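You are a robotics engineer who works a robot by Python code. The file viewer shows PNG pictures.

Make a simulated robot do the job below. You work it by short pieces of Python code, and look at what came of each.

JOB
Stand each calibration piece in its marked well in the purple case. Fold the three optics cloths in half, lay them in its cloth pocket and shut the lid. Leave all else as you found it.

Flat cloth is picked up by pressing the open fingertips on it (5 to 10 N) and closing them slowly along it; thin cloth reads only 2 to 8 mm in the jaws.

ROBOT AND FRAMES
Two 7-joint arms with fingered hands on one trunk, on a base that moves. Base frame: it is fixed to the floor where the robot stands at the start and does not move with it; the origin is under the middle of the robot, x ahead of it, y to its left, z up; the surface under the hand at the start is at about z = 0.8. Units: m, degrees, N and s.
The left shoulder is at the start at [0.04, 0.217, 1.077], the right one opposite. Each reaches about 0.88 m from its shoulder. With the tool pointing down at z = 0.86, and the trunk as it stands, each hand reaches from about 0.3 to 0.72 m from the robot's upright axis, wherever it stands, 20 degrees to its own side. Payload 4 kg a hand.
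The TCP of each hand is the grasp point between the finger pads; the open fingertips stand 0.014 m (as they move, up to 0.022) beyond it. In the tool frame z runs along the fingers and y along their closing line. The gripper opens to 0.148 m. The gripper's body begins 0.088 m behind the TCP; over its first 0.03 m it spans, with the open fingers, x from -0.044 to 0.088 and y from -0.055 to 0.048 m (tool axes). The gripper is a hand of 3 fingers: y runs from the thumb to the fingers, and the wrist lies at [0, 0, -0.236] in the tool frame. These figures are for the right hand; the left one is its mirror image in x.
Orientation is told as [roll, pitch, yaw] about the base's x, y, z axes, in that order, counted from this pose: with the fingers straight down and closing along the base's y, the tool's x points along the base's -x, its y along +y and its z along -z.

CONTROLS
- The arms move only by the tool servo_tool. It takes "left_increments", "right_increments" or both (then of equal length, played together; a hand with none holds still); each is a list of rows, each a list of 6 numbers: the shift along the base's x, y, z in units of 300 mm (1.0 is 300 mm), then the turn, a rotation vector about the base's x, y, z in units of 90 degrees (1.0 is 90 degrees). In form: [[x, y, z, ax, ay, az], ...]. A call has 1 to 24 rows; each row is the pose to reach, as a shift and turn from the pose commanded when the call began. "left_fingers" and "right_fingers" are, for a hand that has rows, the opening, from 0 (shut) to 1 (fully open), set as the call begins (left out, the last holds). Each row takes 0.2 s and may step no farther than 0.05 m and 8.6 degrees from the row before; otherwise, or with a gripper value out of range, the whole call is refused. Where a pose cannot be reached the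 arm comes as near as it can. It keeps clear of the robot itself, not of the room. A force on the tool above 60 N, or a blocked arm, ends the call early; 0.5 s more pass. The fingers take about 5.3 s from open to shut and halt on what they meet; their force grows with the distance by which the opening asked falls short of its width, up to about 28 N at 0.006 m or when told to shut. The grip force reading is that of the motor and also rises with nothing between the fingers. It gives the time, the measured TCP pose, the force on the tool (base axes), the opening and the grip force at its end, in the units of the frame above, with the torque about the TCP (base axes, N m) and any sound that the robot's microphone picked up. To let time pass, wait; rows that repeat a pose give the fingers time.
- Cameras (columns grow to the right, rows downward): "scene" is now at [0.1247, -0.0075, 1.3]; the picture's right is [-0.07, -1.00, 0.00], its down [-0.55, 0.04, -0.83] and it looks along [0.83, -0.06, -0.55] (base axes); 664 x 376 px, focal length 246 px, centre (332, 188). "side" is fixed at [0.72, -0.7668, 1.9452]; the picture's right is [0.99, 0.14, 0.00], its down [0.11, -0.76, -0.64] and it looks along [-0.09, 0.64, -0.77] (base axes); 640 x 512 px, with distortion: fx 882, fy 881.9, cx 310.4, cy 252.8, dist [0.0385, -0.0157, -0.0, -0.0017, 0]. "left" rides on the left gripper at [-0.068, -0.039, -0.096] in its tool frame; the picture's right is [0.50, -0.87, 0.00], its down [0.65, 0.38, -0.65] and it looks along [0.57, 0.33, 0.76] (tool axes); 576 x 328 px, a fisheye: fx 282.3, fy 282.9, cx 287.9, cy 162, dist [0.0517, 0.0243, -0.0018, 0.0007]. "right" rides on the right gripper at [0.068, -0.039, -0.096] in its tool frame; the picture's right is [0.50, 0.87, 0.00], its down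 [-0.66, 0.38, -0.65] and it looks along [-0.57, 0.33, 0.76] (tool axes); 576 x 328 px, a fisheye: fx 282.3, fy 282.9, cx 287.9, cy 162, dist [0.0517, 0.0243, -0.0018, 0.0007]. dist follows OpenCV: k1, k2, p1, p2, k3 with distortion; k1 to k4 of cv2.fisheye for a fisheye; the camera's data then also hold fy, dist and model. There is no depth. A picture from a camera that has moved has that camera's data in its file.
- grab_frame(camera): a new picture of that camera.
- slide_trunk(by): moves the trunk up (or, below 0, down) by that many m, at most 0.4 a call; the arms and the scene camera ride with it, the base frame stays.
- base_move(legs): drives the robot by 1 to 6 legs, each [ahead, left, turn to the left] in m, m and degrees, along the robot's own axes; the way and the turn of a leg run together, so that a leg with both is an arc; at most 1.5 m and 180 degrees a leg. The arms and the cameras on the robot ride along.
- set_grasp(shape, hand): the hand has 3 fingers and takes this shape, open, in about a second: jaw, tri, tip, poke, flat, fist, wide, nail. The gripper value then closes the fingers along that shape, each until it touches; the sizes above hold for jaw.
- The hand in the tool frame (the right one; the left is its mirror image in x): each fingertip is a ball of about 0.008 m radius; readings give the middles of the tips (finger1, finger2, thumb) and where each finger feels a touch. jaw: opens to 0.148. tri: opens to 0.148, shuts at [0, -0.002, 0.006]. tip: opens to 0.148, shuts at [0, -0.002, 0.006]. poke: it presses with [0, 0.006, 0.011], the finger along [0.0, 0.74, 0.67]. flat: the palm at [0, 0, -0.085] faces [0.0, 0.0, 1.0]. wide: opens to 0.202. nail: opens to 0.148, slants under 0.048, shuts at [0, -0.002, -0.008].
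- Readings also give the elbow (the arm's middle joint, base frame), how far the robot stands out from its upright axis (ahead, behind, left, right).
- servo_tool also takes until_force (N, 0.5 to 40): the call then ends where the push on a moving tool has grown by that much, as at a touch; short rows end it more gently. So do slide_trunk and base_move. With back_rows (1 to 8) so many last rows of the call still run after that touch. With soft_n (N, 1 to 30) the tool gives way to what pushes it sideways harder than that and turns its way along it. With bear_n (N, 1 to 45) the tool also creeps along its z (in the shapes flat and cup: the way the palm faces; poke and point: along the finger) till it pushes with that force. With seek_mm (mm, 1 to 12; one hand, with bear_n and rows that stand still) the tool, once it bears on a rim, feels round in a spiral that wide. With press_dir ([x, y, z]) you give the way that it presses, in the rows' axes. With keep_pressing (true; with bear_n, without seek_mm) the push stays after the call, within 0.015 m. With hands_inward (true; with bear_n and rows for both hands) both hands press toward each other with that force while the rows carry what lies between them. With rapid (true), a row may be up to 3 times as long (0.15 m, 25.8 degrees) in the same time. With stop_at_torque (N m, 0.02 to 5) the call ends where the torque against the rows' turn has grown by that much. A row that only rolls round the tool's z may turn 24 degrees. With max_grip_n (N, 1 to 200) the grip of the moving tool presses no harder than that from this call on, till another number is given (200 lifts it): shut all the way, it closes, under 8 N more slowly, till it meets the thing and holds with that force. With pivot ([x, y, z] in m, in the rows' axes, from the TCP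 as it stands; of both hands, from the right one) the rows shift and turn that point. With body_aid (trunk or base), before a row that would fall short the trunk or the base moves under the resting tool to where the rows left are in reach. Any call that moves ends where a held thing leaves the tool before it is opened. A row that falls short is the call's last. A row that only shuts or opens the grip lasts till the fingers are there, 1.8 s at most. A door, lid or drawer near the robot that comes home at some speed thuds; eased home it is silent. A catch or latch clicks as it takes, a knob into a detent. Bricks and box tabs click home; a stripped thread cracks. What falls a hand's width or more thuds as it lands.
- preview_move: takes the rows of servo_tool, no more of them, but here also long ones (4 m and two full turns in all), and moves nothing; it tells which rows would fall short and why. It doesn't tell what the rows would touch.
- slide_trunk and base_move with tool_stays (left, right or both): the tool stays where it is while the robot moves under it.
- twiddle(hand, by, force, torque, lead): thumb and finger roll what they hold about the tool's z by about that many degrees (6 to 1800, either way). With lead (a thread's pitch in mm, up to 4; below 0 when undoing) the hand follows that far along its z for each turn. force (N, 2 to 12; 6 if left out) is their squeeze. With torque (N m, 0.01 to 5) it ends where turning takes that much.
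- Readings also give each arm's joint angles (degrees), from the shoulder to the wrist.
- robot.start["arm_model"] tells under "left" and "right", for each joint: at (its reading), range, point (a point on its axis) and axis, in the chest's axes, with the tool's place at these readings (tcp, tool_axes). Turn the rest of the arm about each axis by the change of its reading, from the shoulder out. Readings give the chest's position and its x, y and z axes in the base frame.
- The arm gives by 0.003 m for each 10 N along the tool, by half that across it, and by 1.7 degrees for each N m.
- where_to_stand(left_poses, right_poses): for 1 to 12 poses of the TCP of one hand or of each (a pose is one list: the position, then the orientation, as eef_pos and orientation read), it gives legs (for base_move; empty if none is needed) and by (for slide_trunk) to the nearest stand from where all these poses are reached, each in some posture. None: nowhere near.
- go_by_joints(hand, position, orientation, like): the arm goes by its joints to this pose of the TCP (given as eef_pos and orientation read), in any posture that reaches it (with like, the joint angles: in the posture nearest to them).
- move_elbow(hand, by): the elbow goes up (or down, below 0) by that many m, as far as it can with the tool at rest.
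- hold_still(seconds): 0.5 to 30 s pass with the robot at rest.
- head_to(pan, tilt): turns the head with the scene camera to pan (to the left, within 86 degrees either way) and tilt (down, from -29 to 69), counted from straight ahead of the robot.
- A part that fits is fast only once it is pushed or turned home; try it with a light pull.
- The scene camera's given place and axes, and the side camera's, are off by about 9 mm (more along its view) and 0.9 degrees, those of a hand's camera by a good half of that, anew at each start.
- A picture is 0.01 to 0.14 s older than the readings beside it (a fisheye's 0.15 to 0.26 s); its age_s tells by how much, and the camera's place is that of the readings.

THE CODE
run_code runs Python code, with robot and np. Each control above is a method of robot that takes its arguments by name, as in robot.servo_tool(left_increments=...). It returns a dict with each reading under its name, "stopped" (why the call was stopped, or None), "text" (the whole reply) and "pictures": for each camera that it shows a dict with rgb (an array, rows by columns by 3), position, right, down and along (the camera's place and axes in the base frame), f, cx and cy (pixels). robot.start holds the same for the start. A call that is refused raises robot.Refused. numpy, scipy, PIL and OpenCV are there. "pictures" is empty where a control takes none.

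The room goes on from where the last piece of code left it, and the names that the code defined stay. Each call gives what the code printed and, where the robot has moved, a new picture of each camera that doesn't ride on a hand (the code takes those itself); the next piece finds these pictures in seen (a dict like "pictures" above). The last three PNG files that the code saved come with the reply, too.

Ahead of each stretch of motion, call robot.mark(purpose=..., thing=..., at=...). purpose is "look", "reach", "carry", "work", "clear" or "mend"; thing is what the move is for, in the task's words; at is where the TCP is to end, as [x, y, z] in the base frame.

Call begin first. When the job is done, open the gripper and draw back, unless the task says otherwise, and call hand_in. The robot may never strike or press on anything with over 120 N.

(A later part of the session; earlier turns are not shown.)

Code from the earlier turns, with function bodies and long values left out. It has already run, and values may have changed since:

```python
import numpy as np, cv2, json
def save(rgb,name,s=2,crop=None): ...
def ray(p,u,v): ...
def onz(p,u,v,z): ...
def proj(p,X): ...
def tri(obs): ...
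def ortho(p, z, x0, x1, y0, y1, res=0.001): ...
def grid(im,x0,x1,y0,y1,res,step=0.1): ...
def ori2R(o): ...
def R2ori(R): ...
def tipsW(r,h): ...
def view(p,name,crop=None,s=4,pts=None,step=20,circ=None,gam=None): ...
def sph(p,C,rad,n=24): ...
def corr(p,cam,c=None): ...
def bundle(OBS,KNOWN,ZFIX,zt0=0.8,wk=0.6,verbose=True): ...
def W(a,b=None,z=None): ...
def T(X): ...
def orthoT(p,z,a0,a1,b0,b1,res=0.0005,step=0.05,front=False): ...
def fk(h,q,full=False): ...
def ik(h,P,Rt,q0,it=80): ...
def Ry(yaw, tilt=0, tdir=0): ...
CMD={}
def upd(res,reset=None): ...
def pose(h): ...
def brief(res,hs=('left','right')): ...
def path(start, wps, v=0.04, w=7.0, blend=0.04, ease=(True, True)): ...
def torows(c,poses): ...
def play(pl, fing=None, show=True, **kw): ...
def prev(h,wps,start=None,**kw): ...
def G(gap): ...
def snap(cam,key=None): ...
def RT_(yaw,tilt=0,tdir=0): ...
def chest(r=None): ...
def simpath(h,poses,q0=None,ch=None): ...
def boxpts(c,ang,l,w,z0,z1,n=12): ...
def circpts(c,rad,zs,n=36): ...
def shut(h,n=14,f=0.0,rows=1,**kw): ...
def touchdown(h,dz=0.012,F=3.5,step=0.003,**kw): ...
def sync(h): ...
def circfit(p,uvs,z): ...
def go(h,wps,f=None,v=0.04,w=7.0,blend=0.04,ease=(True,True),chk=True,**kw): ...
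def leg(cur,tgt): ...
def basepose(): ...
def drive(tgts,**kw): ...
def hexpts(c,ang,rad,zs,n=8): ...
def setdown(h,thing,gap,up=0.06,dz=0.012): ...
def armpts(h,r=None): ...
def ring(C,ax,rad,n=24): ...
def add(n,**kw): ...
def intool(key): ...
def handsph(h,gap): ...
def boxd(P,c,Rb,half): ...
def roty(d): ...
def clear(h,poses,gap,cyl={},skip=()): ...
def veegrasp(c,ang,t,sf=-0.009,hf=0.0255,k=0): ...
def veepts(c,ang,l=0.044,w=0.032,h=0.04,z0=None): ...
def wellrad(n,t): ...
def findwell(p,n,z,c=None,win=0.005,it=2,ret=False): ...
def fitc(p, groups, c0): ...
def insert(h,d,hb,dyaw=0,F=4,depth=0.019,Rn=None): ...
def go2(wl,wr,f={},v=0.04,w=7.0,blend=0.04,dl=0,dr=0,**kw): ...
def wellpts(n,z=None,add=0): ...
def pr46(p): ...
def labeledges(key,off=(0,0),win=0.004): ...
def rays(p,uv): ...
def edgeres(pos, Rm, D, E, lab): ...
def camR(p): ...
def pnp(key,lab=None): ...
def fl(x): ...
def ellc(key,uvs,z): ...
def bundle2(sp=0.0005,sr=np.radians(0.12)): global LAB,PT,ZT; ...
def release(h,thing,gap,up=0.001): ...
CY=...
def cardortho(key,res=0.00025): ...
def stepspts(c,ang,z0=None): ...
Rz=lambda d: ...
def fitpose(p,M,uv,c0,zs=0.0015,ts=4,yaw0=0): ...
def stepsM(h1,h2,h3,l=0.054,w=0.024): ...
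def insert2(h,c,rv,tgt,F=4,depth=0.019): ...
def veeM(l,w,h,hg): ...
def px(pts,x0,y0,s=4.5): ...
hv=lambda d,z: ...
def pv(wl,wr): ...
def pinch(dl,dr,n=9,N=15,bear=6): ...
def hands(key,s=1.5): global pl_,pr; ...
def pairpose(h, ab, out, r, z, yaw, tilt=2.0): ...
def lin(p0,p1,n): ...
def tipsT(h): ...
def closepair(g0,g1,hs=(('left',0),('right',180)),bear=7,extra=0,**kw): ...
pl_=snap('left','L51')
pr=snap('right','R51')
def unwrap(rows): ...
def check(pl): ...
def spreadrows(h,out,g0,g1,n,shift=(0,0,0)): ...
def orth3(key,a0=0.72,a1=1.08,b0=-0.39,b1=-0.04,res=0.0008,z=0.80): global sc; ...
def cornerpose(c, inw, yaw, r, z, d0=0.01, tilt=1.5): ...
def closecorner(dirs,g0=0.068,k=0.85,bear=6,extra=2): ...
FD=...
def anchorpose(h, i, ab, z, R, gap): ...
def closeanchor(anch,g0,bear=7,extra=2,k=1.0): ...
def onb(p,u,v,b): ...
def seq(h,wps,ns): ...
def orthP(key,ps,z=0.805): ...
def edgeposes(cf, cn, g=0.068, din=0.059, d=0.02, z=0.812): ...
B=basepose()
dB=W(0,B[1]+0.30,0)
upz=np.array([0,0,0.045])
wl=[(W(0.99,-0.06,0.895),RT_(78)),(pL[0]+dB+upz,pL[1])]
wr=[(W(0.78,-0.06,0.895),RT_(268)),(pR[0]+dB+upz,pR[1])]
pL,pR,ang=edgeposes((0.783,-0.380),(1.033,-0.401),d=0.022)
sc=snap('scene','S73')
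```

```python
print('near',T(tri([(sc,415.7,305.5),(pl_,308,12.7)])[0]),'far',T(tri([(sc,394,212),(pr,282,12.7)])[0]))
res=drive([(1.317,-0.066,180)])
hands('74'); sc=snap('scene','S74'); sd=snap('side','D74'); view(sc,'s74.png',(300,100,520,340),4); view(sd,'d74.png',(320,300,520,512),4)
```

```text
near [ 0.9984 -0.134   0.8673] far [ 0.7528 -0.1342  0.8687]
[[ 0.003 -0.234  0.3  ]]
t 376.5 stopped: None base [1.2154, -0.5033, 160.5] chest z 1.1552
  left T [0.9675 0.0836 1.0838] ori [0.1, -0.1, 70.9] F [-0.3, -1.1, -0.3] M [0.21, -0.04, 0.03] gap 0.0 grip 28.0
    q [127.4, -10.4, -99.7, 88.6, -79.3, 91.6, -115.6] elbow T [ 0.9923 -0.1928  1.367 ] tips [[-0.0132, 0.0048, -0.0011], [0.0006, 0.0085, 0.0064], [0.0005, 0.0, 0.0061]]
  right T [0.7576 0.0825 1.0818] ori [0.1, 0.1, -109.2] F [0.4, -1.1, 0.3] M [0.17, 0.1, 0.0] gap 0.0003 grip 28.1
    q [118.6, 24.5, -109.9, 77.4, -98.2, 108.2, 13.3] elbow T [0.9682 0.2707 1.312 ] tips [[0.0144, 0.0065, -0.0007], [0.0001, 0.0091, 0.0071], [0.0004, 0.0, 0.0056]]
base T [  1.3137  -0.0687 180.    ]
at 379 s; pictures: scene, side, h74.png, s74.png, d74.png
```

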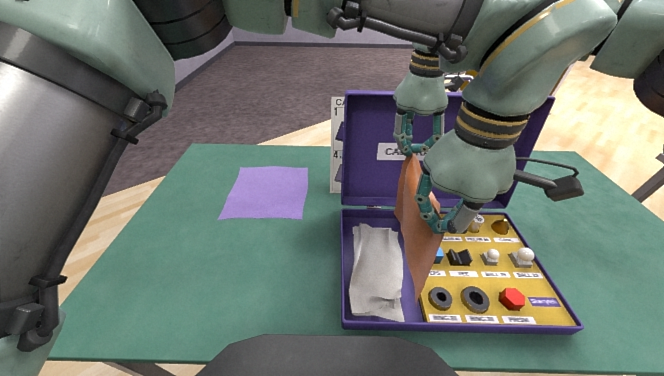

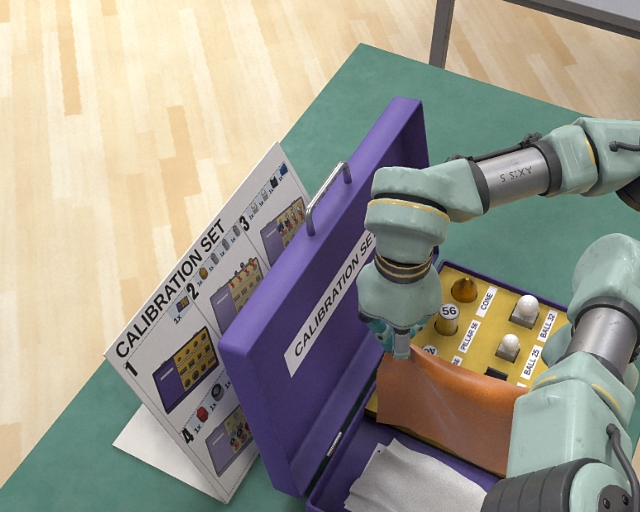

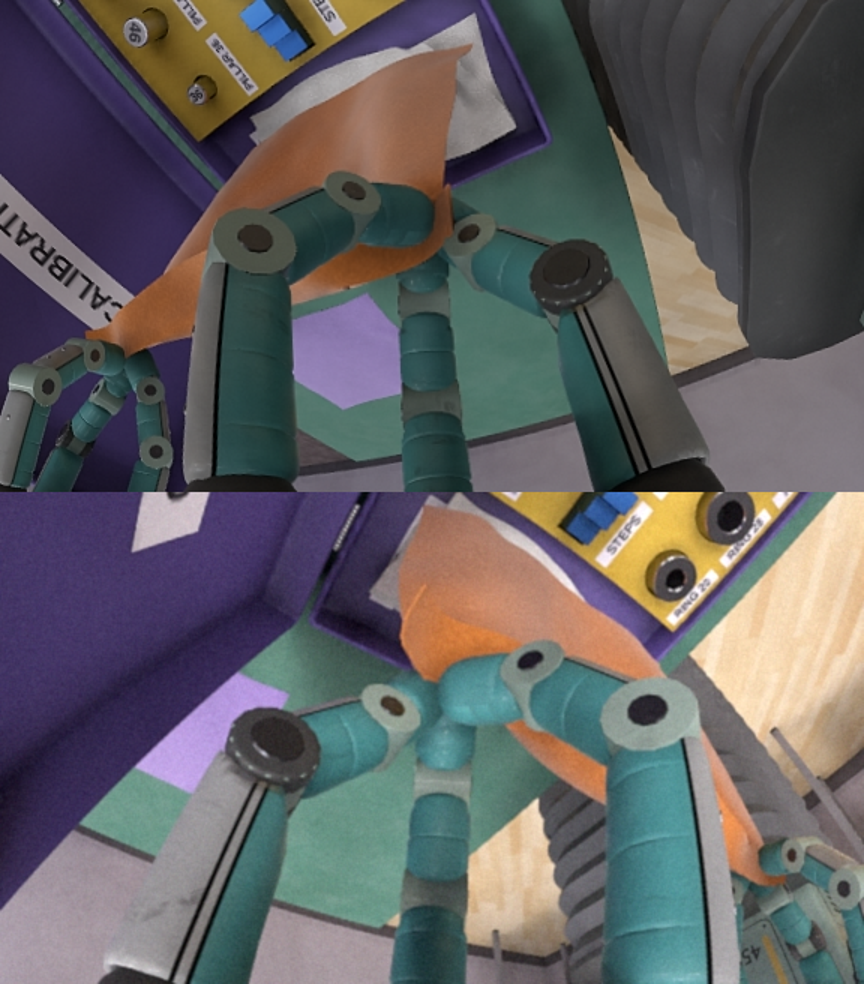

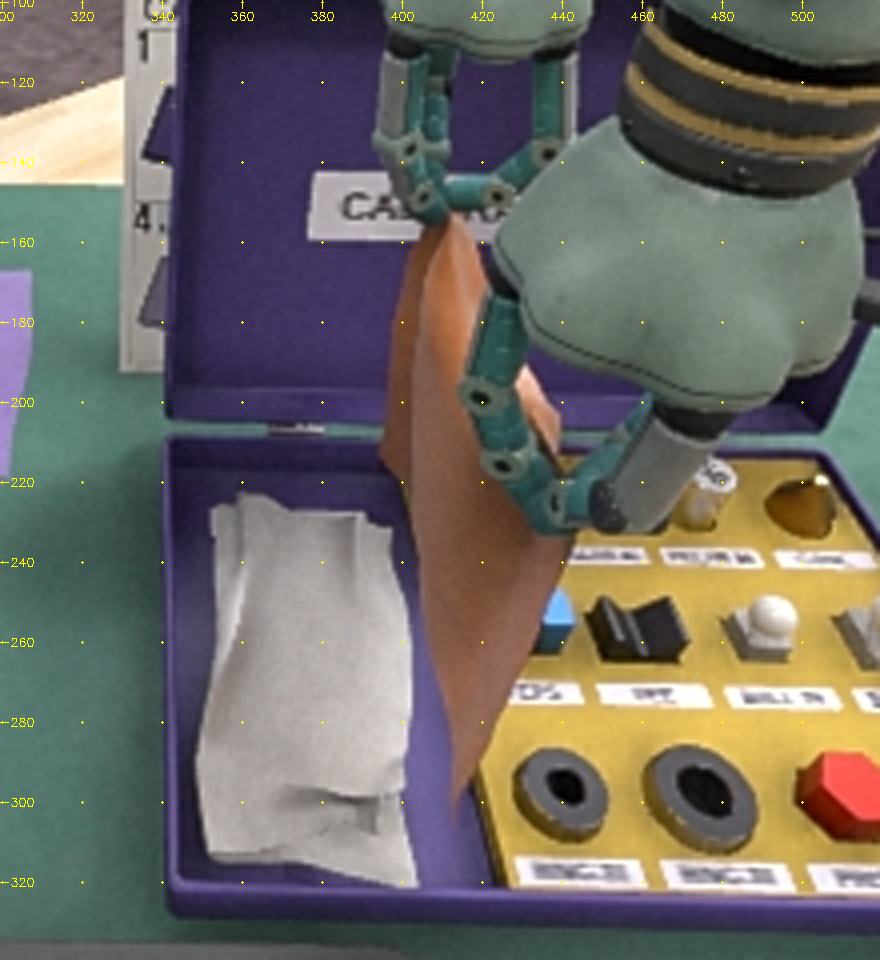

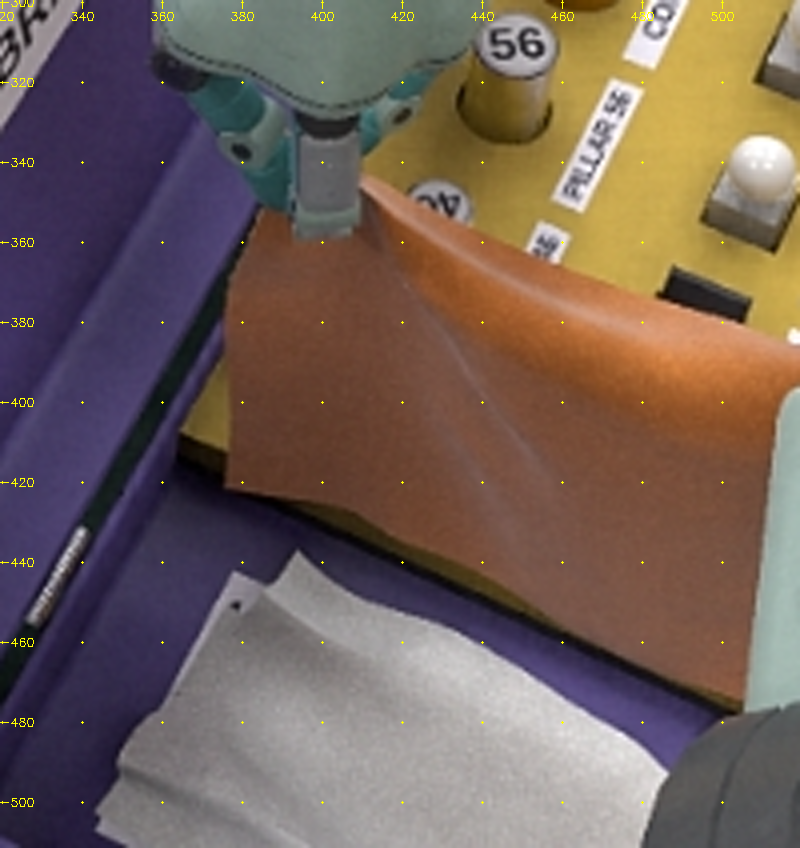

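```python
AR,AL=0.751,0.961
robot.mark(purpose='work',thing='orange optics cloth',at=list(W(AR,-0.031,0.910)))
sync('left'); sync('right')
wl=[(W(AL,0.088,1.030),RT_(90)),(W(AL,-0.031,0.912),RT_(90))]
wr=[(W(AR,0.088,1.027),RT_(270)),(W(AR,-0.031,0.909),RT_(270))]
rows={'left':seq('left',wl,[6,15]),'right':seq('right',wr,[6,15])}
print(clear('right',rows['right'],0.01,CY))
check(rows); res=play(rows)
hands('75'); sc=snap('scene','S75'); sd=snap('side','D75'); orthP('75',[sc,sd,pl_,pr],0.812)
```

```text
{'lid': (0.0096, 34), 'card': (0.1418, 34), 'case': (0.0615, 0), 'table': (0.097, 0), 'ring28': (0.2643, 4), 'p36': (0.147, 4), 'p46': (0.1905, 4), 'prism': (0.3044, 4), 'p56': (0.2341, 4), 'cone': (0.2923, 4), 'ring20': (0.23, 4), 'ball25': (0.2556, 4), 'stepsT': (0.172, 4), 'vee': (0.2084, 4), 'ball32': (0.3064, 4), 'ball32c': (0.3172, 4)}
t 384.6 stopped: None base [1.2154, -0.5034, 160.5] chest z 1.1552
  left T [ 0.9608 -0.0299  0.9117] ori [0.0, 0.0, 70.4] F [-0.2, -0.8, -0.2] M [0.13, -0.04, 0.02] gap 0.0 grip 28.2
    q [112.3, 1.9, -114.6, 115.0, -97.5, 70.7, -94.8] elbow T [ 0.9327 -0.2733  1.283 ] tips [[-0.0132, 0.0048, -0.0011], [0.0006, 0.0085, 0.0064], [0.0005, 0.0, 0.0061]]
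  right T [ 0.7509 -0.0298  0.9092] ori [0.1, 0.1, -109.2] F [-0.1, -0.6, -0.2] M [0.09, -0.02, 0.0] gap 0.0003 grip 28.0
    q [99.1, 11.9, -108.0, 75.3, -104.6, 91.9, 33.0] elbow T [0.9156 0.1916 1.205 ] tips [[0.0144, 0.0065, -0.0007], [0.0017, 0.009, 0.0065], [0.0004, 0.0, 0.0056]]
  > left joints allow a turn about the tool's z of: [70.0, -310.0]
  > right joints allow a turn about the tool's z of: [160.0, -200.0]
at 385 s; pictures: scene, side, h75.png, o75.png
```

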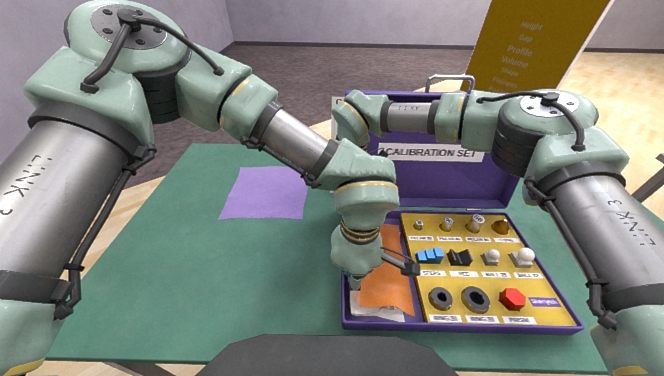

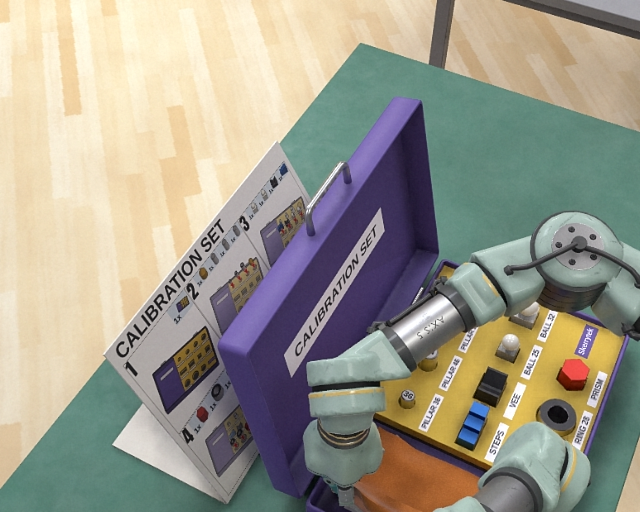

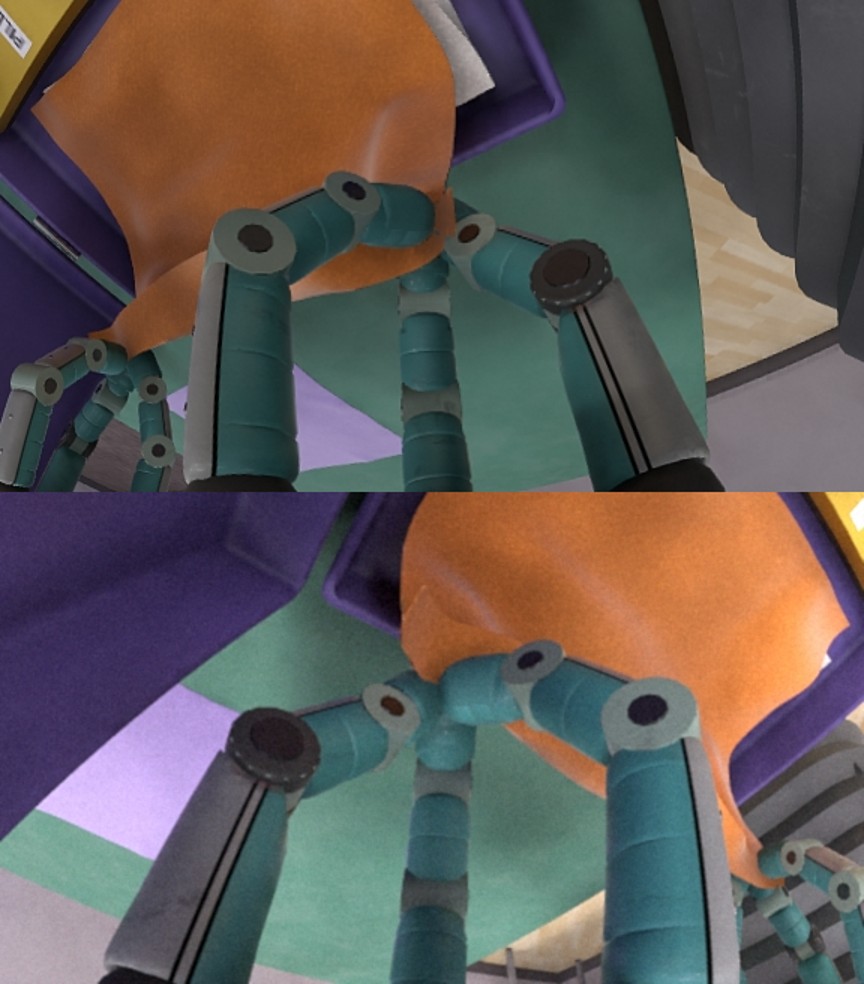

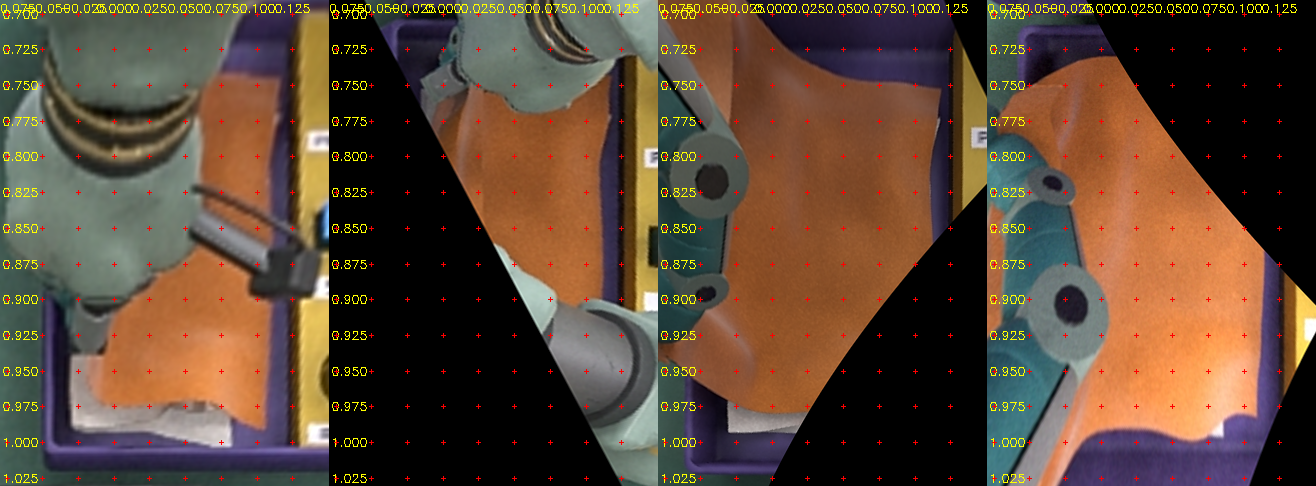

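```python
robot.mark(purpose='work',thing='orange optics cloth',at=list(W(0.756,0.072,0.837)))
pts=[(-0.005,0.902),(0.040,0.880),(0.066,0.852),(0.072,0.837)]
wr=[(W(0.756,b,z),RT_(270)) for b,z in pts]; wl=[(W(0.966,b-0.003,z+0.003),RT_(90)) for b,z in pts]
sync('left'); sync('right')
rows={'left':seq('left',wl,[3,5,4,3]),'right':seq('right',wr,[3,5,4,3])}
for h in rows: print(clear(h,rows[h][-3:],0.04,CY))
check(rows); res=play(rows)
hands('76'); sc=snap('scene','S76'); sd=snap('side','D76'); orthP('76',[sc,sd,pl_,pr],0.818)
```

```text
{'lid': (0.2264, 8), 'card': (0.3257, 8), 'case': (-0.0075, 0), 'table': (0.028, 0), 'ring28': (0.0916, 20), 'p36': (0.1592, 21), 'p46': (0.1865, 21), 'prism': (0.1585, 47), 'p56': (0.2322, 21), 'cone': (0.2891, 21), 'ring20': (0.0265, 17), 'ball25': (0.184, 21), 'stepsT': (0.0722, 21), 'vee': (0.1101, 21), 'ball32': (0.2521, 21), 'ball32c': (0.2469, 21)}
{'lid': (-0.0072, 34), 'card': (0.1015, 30), 'case': (-0.0105, 0), 'table': (0.025, 0), 'ring28': (0.1795, 8), 'p36': (0.0304, 6), 'p46': (0.0951, 8), 'prism': (0.2308, 8), 'p56': (0.1528, 47), 'cone': (0.2179, 47), 'ring20': (0.154, 8), 'ball25': (0.1838, 8), 'stepsT': (0.0744, 8), 'vee': (0.1105, 8), 'ball32': (0.2513, 8), 'ball32c': (0.2458, 8)}
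t 388.7 stopped: None base [1.2154, -0.5034, 160.5] chest z 1.1552
  left T [0.9655 0.0696 0.8395] ori [0.0, 0.1, 70.4] F [-0.2, -0.1, 0.2] M [0.03, -0.05, 0.01] gap 0.0 grip 27.6
    q [102.4, -14.5, -117.2, 96.9, -99.6, 69.3, -93.4] elbow T [ 0.9346 -0.1708  1.217 ] tips [[-0.0132, 0.0048, -0.0011], [0.0006, 0.0085, 0.0064], [0.0005, 0.0, 0.0061]]
  right T [0.7558 0.0715 0.8368] ori [-0.3, -0.1, -109.7] F [0.3, -0.8, 0.3] M [0.14, 0.06, 0.0] gap 0.0003 grip 27.6
    q [93.2, 25.0, -111.0, 82.9, -109.1, 83.8, 32.7] elbow T [0.9324 0.2729 1.164 ] tips [[0.0144, 0.0065, -0.0007], [0.0017, 0.009, 0.0065], [0.0004, 0.0, 0.0056]]
  > left joints allow a turn about the tool's z of: [70.0, -300.0]
  > right joints allow a turn about the tool's z of: [170.0, -200.0]
at 389 s; pictures: scene, side, h76.png, o76.png
```

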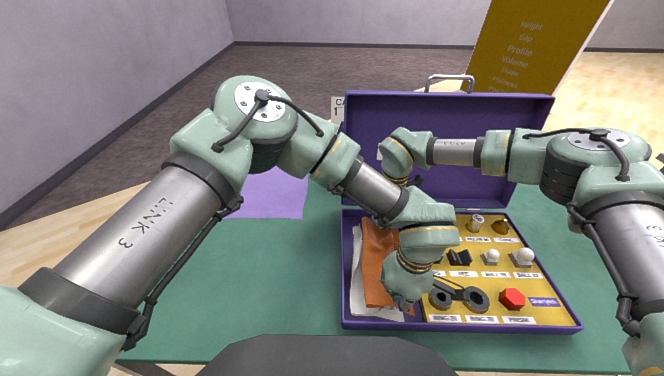

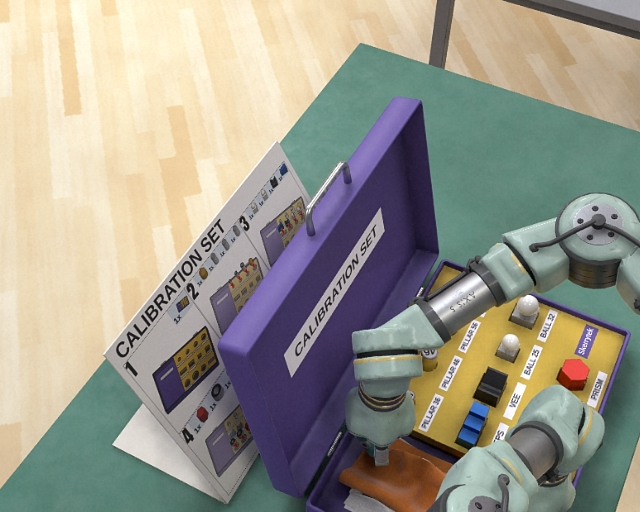

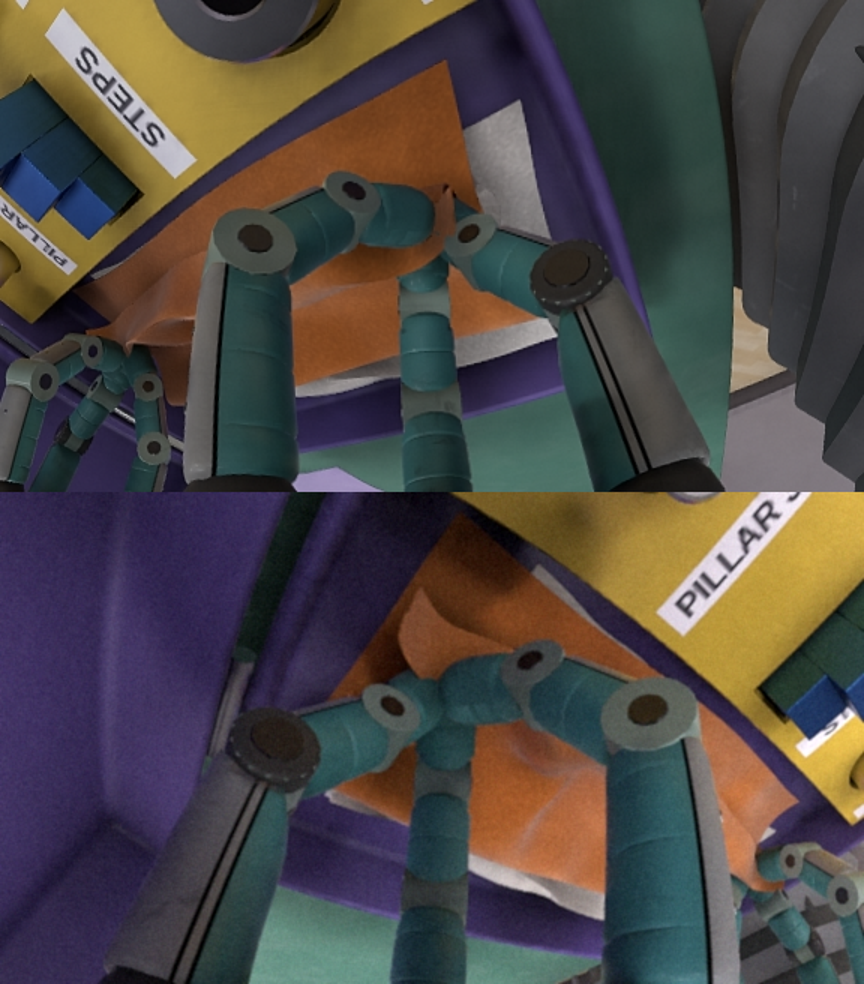

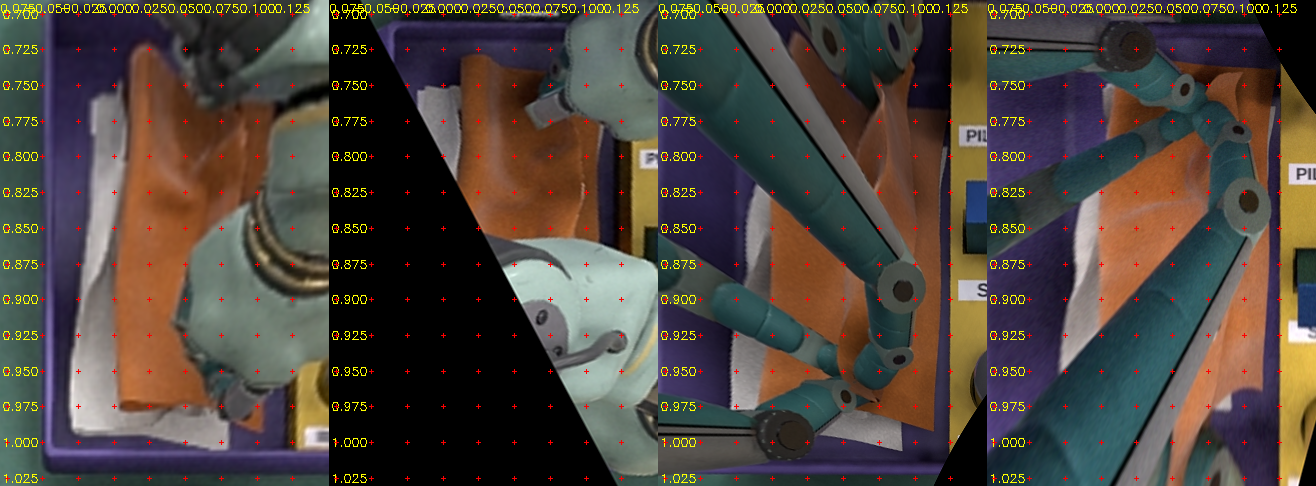

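```python
sync('left'); sync('right'); Pl,Rl=CMD['left']; Pr_,Rr=CMD['right']
res=play({'right':lin(CMD['right'],(Pr_+W(0.002,0.013,-0.002),Rr),3),'left':lin(CMD['left'],(Pl+W(0.002,0.016,-0.003),Rl),3)},show=False)
Pl,Rl=CMD['left']; Pr_,Rr=CMD['right']
robot.mark(purpose='clear',thing='orange optics cloth',at=list(Pr_+W(0.01,0,0.07)))
res=play({'left':[CMD['left']]*6+lin(CMD['left'],(Pl+[0,0,0.07],Rl),6),'right':[CMD['right']]*6+lin(CMD['right'],(Pr_+W(0.01,0,0.07),Rr),6)},{'left':G(0.04),'right':G(0.04)})
hands('77'); sc=snap('scene','S77'); sd=snap('side','D77'); orthP('77',[sc,sd,pl_,pr],0.818)
```

```text
t 393.3 stopped: None base [1.2154, -0.5034, 160.5] chest z 1.1552
  left T [0.9678 0.0854 0.9068] ori [0.0, 0.0, 70.4] F [-0.2, -0.5, 0.0] M [0.11, -0.04, 0.01] gap 0.0387 grip 0.1
    q [109.2, -14.6, -110.8, 95.8, -93.5, 75.1, -98.3] elbow T [ 0.9457 -0.169   1.26  ] tips [[-0.0242, 0.0155, 0.0052], [0.0244, 0.0137, 0.0065], [0.0002, -0.0276, 0.0056]]
  right T [0.7677 0.0847 0.9054] ori [-0.3, -0.1, -109.8] F [-0.5, -0.7, 0.1] M [0.13, -0.07, 0.01] gap 0.039 grip 0.0
    q [100.9, 28.7, -110.1, 88.8, -106.8, 89.6, 31.2] elbow T [0.9459 0.2946 1.209 ] tips [[0.024, 0.0138, 0.0057], [-0.024, 0.0134, 0.0057], [-0.0002, -0.0283, 0.0058]]
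  > left joints allow a turn about the tool's z of: [70.0, -270.0]
  > right joints allow a turn about the tool's z of: [170.0, -200.0]
at 393 s; pictures: scene, side, h77.png, o77.png
```

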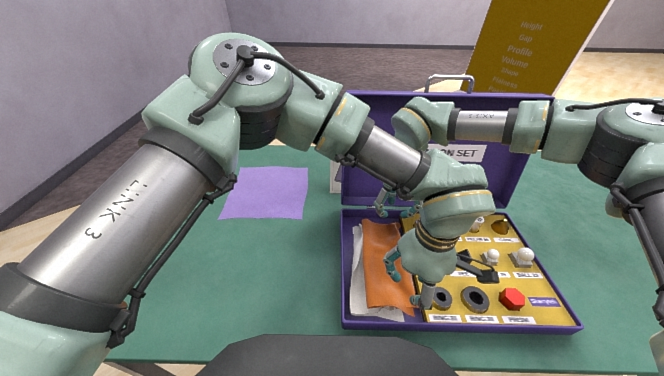

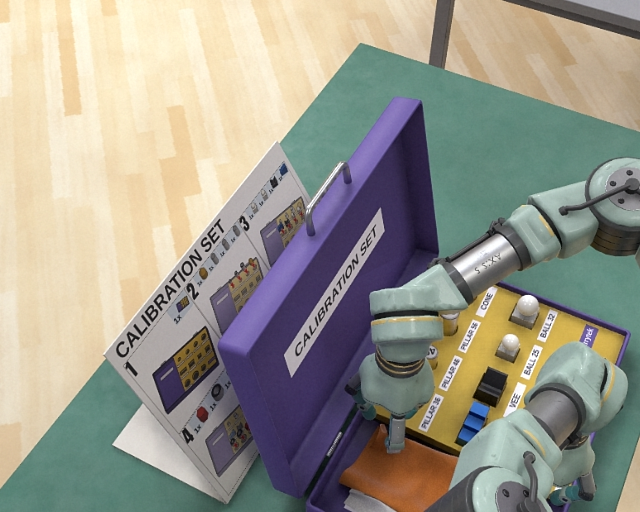

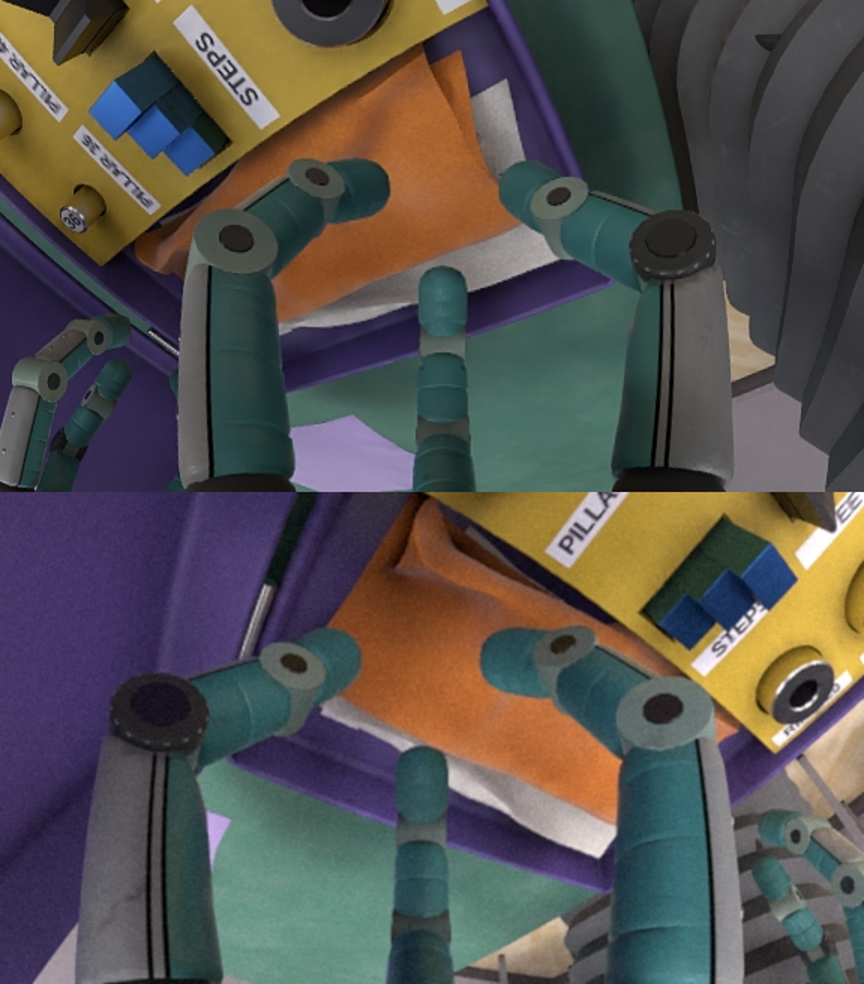

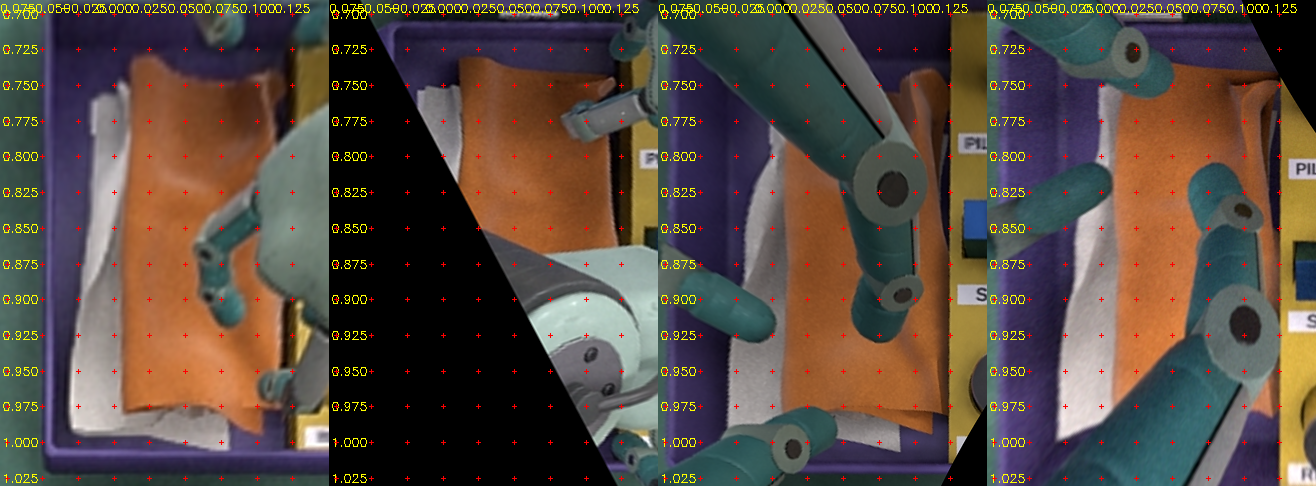

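```python
def purpleposes(cf,cn,g=0.068,din=0.059,d=0.022,z=0.812):
    cf=np.array(cf,float); cn=np.array(cn,float); e=(cn-cf)/np.linalg.norm(cn-cf); ang=np.degrees(np.arctan2(e[1],e[0])); n=np.array([e[1],-e[0]])
    Rr=RT_(270+ang,3.5,211+ang); Rl=RT_(210+ang,3.5,329+ang)
    return anchorpose('left',0,cn-e*d+n*din,z,Rl,g),anchorpose('right',1,cf+e*d+n*din,z,Rr,g),ang
pL,pR,ang=purpleposes((0.721,-0.159),(0.730,-0.410))
for h,p in(('left',pL),('right',pR)): print(h,T(p[0]),[np.round(T(p[0]+p[1]@(f*0.042+[0,0,0.006])),4) for f in FD[h]])
robot.mark(purpose='reach',thing='purple optics cloth',at=list(pR[0]))
res=drive([(1.315,-0.225,180)])
sync('left'); sync('right')
wl=[(W(0.93,-0.28,0.90),RT_(110)),(W(0.76,-0.41,0.88),RT_(122)),(pL[0]+upz,pL[1])]; wr=[(W(0.765,-0.14,0.89),RT_(225)),(pR[0]+upz,pR[1])]
print(clear('right',path(CMD['right'],wr)+[pR],0.068,CY))
print(pv(wl+[pL,(pL[0]+W(-0.03,0.017,0),pL[1])],wr+[wr[-1],pR,(pR[0]+W(-0.03,-0.017,0),pR[1])]))
```

```text
left [ 0.7075 -0.4095  0.8179] [array([ 0.6702, -0.3901,  0.812 ]), array([ 0.7089, -0.4517,  0.8142]), array([ 0.7429, -0.3876,  0.8097])]
right [ 0.6986 -0.1611  0.8179] [array([ 0.7355, -0.1804,  0.8097]), array([ 0.6628, -0.1831,  0.812 ]), array([ 0.697 , -0.1189,  0.8142])]
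[[-0.001  0.156  0.   ]]
t 395.5 stopped: None base [1.1644, -0.6572, 160.5] chest z 1.1552
  left T [ 0.9689 -0.07    0.9064] ori [0.0, 0.1, 70.3] F [-0.9, -1.0, 0.6] M [0.19, -0.15, 0.01] gap 0.0387 grip 0.1
    q [109.2, -14.7, -110.8, 95.7, -93.5, 75.2, -98.4] elbow T [ 0.947  -0.3256  1.26  ] tips [[-0.0242, 0.0155, 0.0052], [0.0244, 0.0137, 0.0065], [0.0002, -0.0276, 0.0056]]
  right T [ 0.7687 -0.0705  0.9048] ori [-0.3, -0.1, -109.8] F [-0.2, -0.9, 0.1] M [0.16, -0.03, 0.01] gap 0.0387 grip 0.1
    q [100.8, 28.7, -110.2, 88.7, -106.8, 89.6, 31.2] elbow T [0.9472 0.1381 1.209 ] tips [[0.024, 0.0138, 0.0057], [-0.024, 0.0134, 0.0057], [-0.0002, -0.0283, 0.0058]]
base T [  1.317   -0.2308 180.    ]
{'lid': (0.0246, 34), 'card': (0.0859, 29), 'case': (0.0503, 31), 'table': (0.0037, 0), 'ring28': (0.2858, 4), 'p36': (0.1858, 4), 'p46': (0.2498, 47), 'prism': (0.3516, 7), 'p56': (0.3064, 47), 'cone': (0.3729, 47), 'ring20': (0.2314, 4), 'ball25': (0.3265, 8), 'stepsT': (0.2002, 4), 'vee': (0.2496, 4), 'ball32': (0.3941, 47), 'ball32c': (0.3938, 7)}
every row is in reach
at 395 s; pictures: scene, side
```

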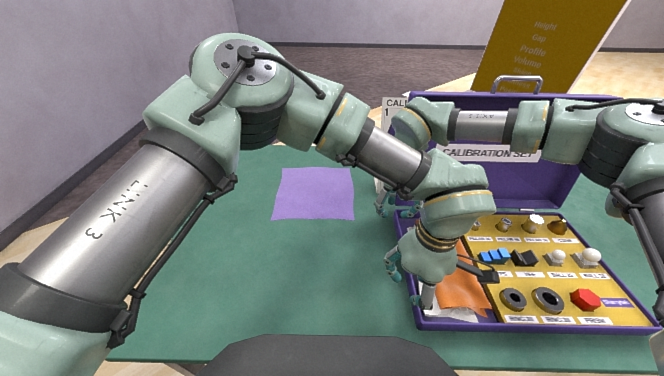

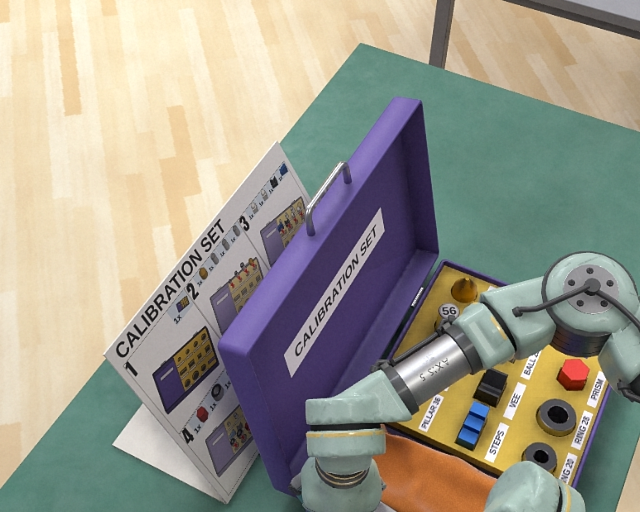

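```python
res=go2(wl,wr,{'left':G(0.068),'right':G(0.068)},v=0.035,blend=0.04)
hands('78'); orth3('78',0.44,0.80,-0.46,-0.11)
view(sc,'s78.png',(400,190,620,340),5)
```

```text
rows 16 least hand distance 0.195
t 399.9 stopped: None base [1.1645, -0.6571, 160.5] chest z 1.1552
  left T [ 0.7072 -0.4109  0.8635] ori [3.0, 1.5, 102.5] F [0.0, -0.4, 0.7] M [0.1, -0.01, 0.01] gap 0.0666 grip 0.1
    q [102.2, 20.0, -126.9, 70.8, -91.7, 76.3, -126.3] elbow T [ 0.9299 -0.547   1.213 ] tips [[-0.0357, 0.0211, 0.0069], [0.0361, 0.0212, 0.0057], [-0.0006, -0.0422, 0.0063]]
  right T [ 0.6992 -0.1615  0.8626] ori [-3.2, -1.6, 162.5] F [-0.3, -0.5, 0.3] M [0.1, -0.03, -0.01] gap 0.0669 grip 0.0
    q [90.8, 8.8, -104.2, 59.4, -114.4, 95.1, 109.8] elbow T [0.9112 0.015  1.154 ] tips [[0.0368, 0.0208, 0.0056], [-0.0359, 0.0214, 0.0064], [0.0001, -0.0422, 0.0061]]
  > left joints allow a turn about the tool's z of: [40.0, -300.0]
  > right joints allow a turn about the tool's z of: [70.0, -280.0]
at 400 s; pictures: scene, side, h78.png, o78.png, s78.png
```

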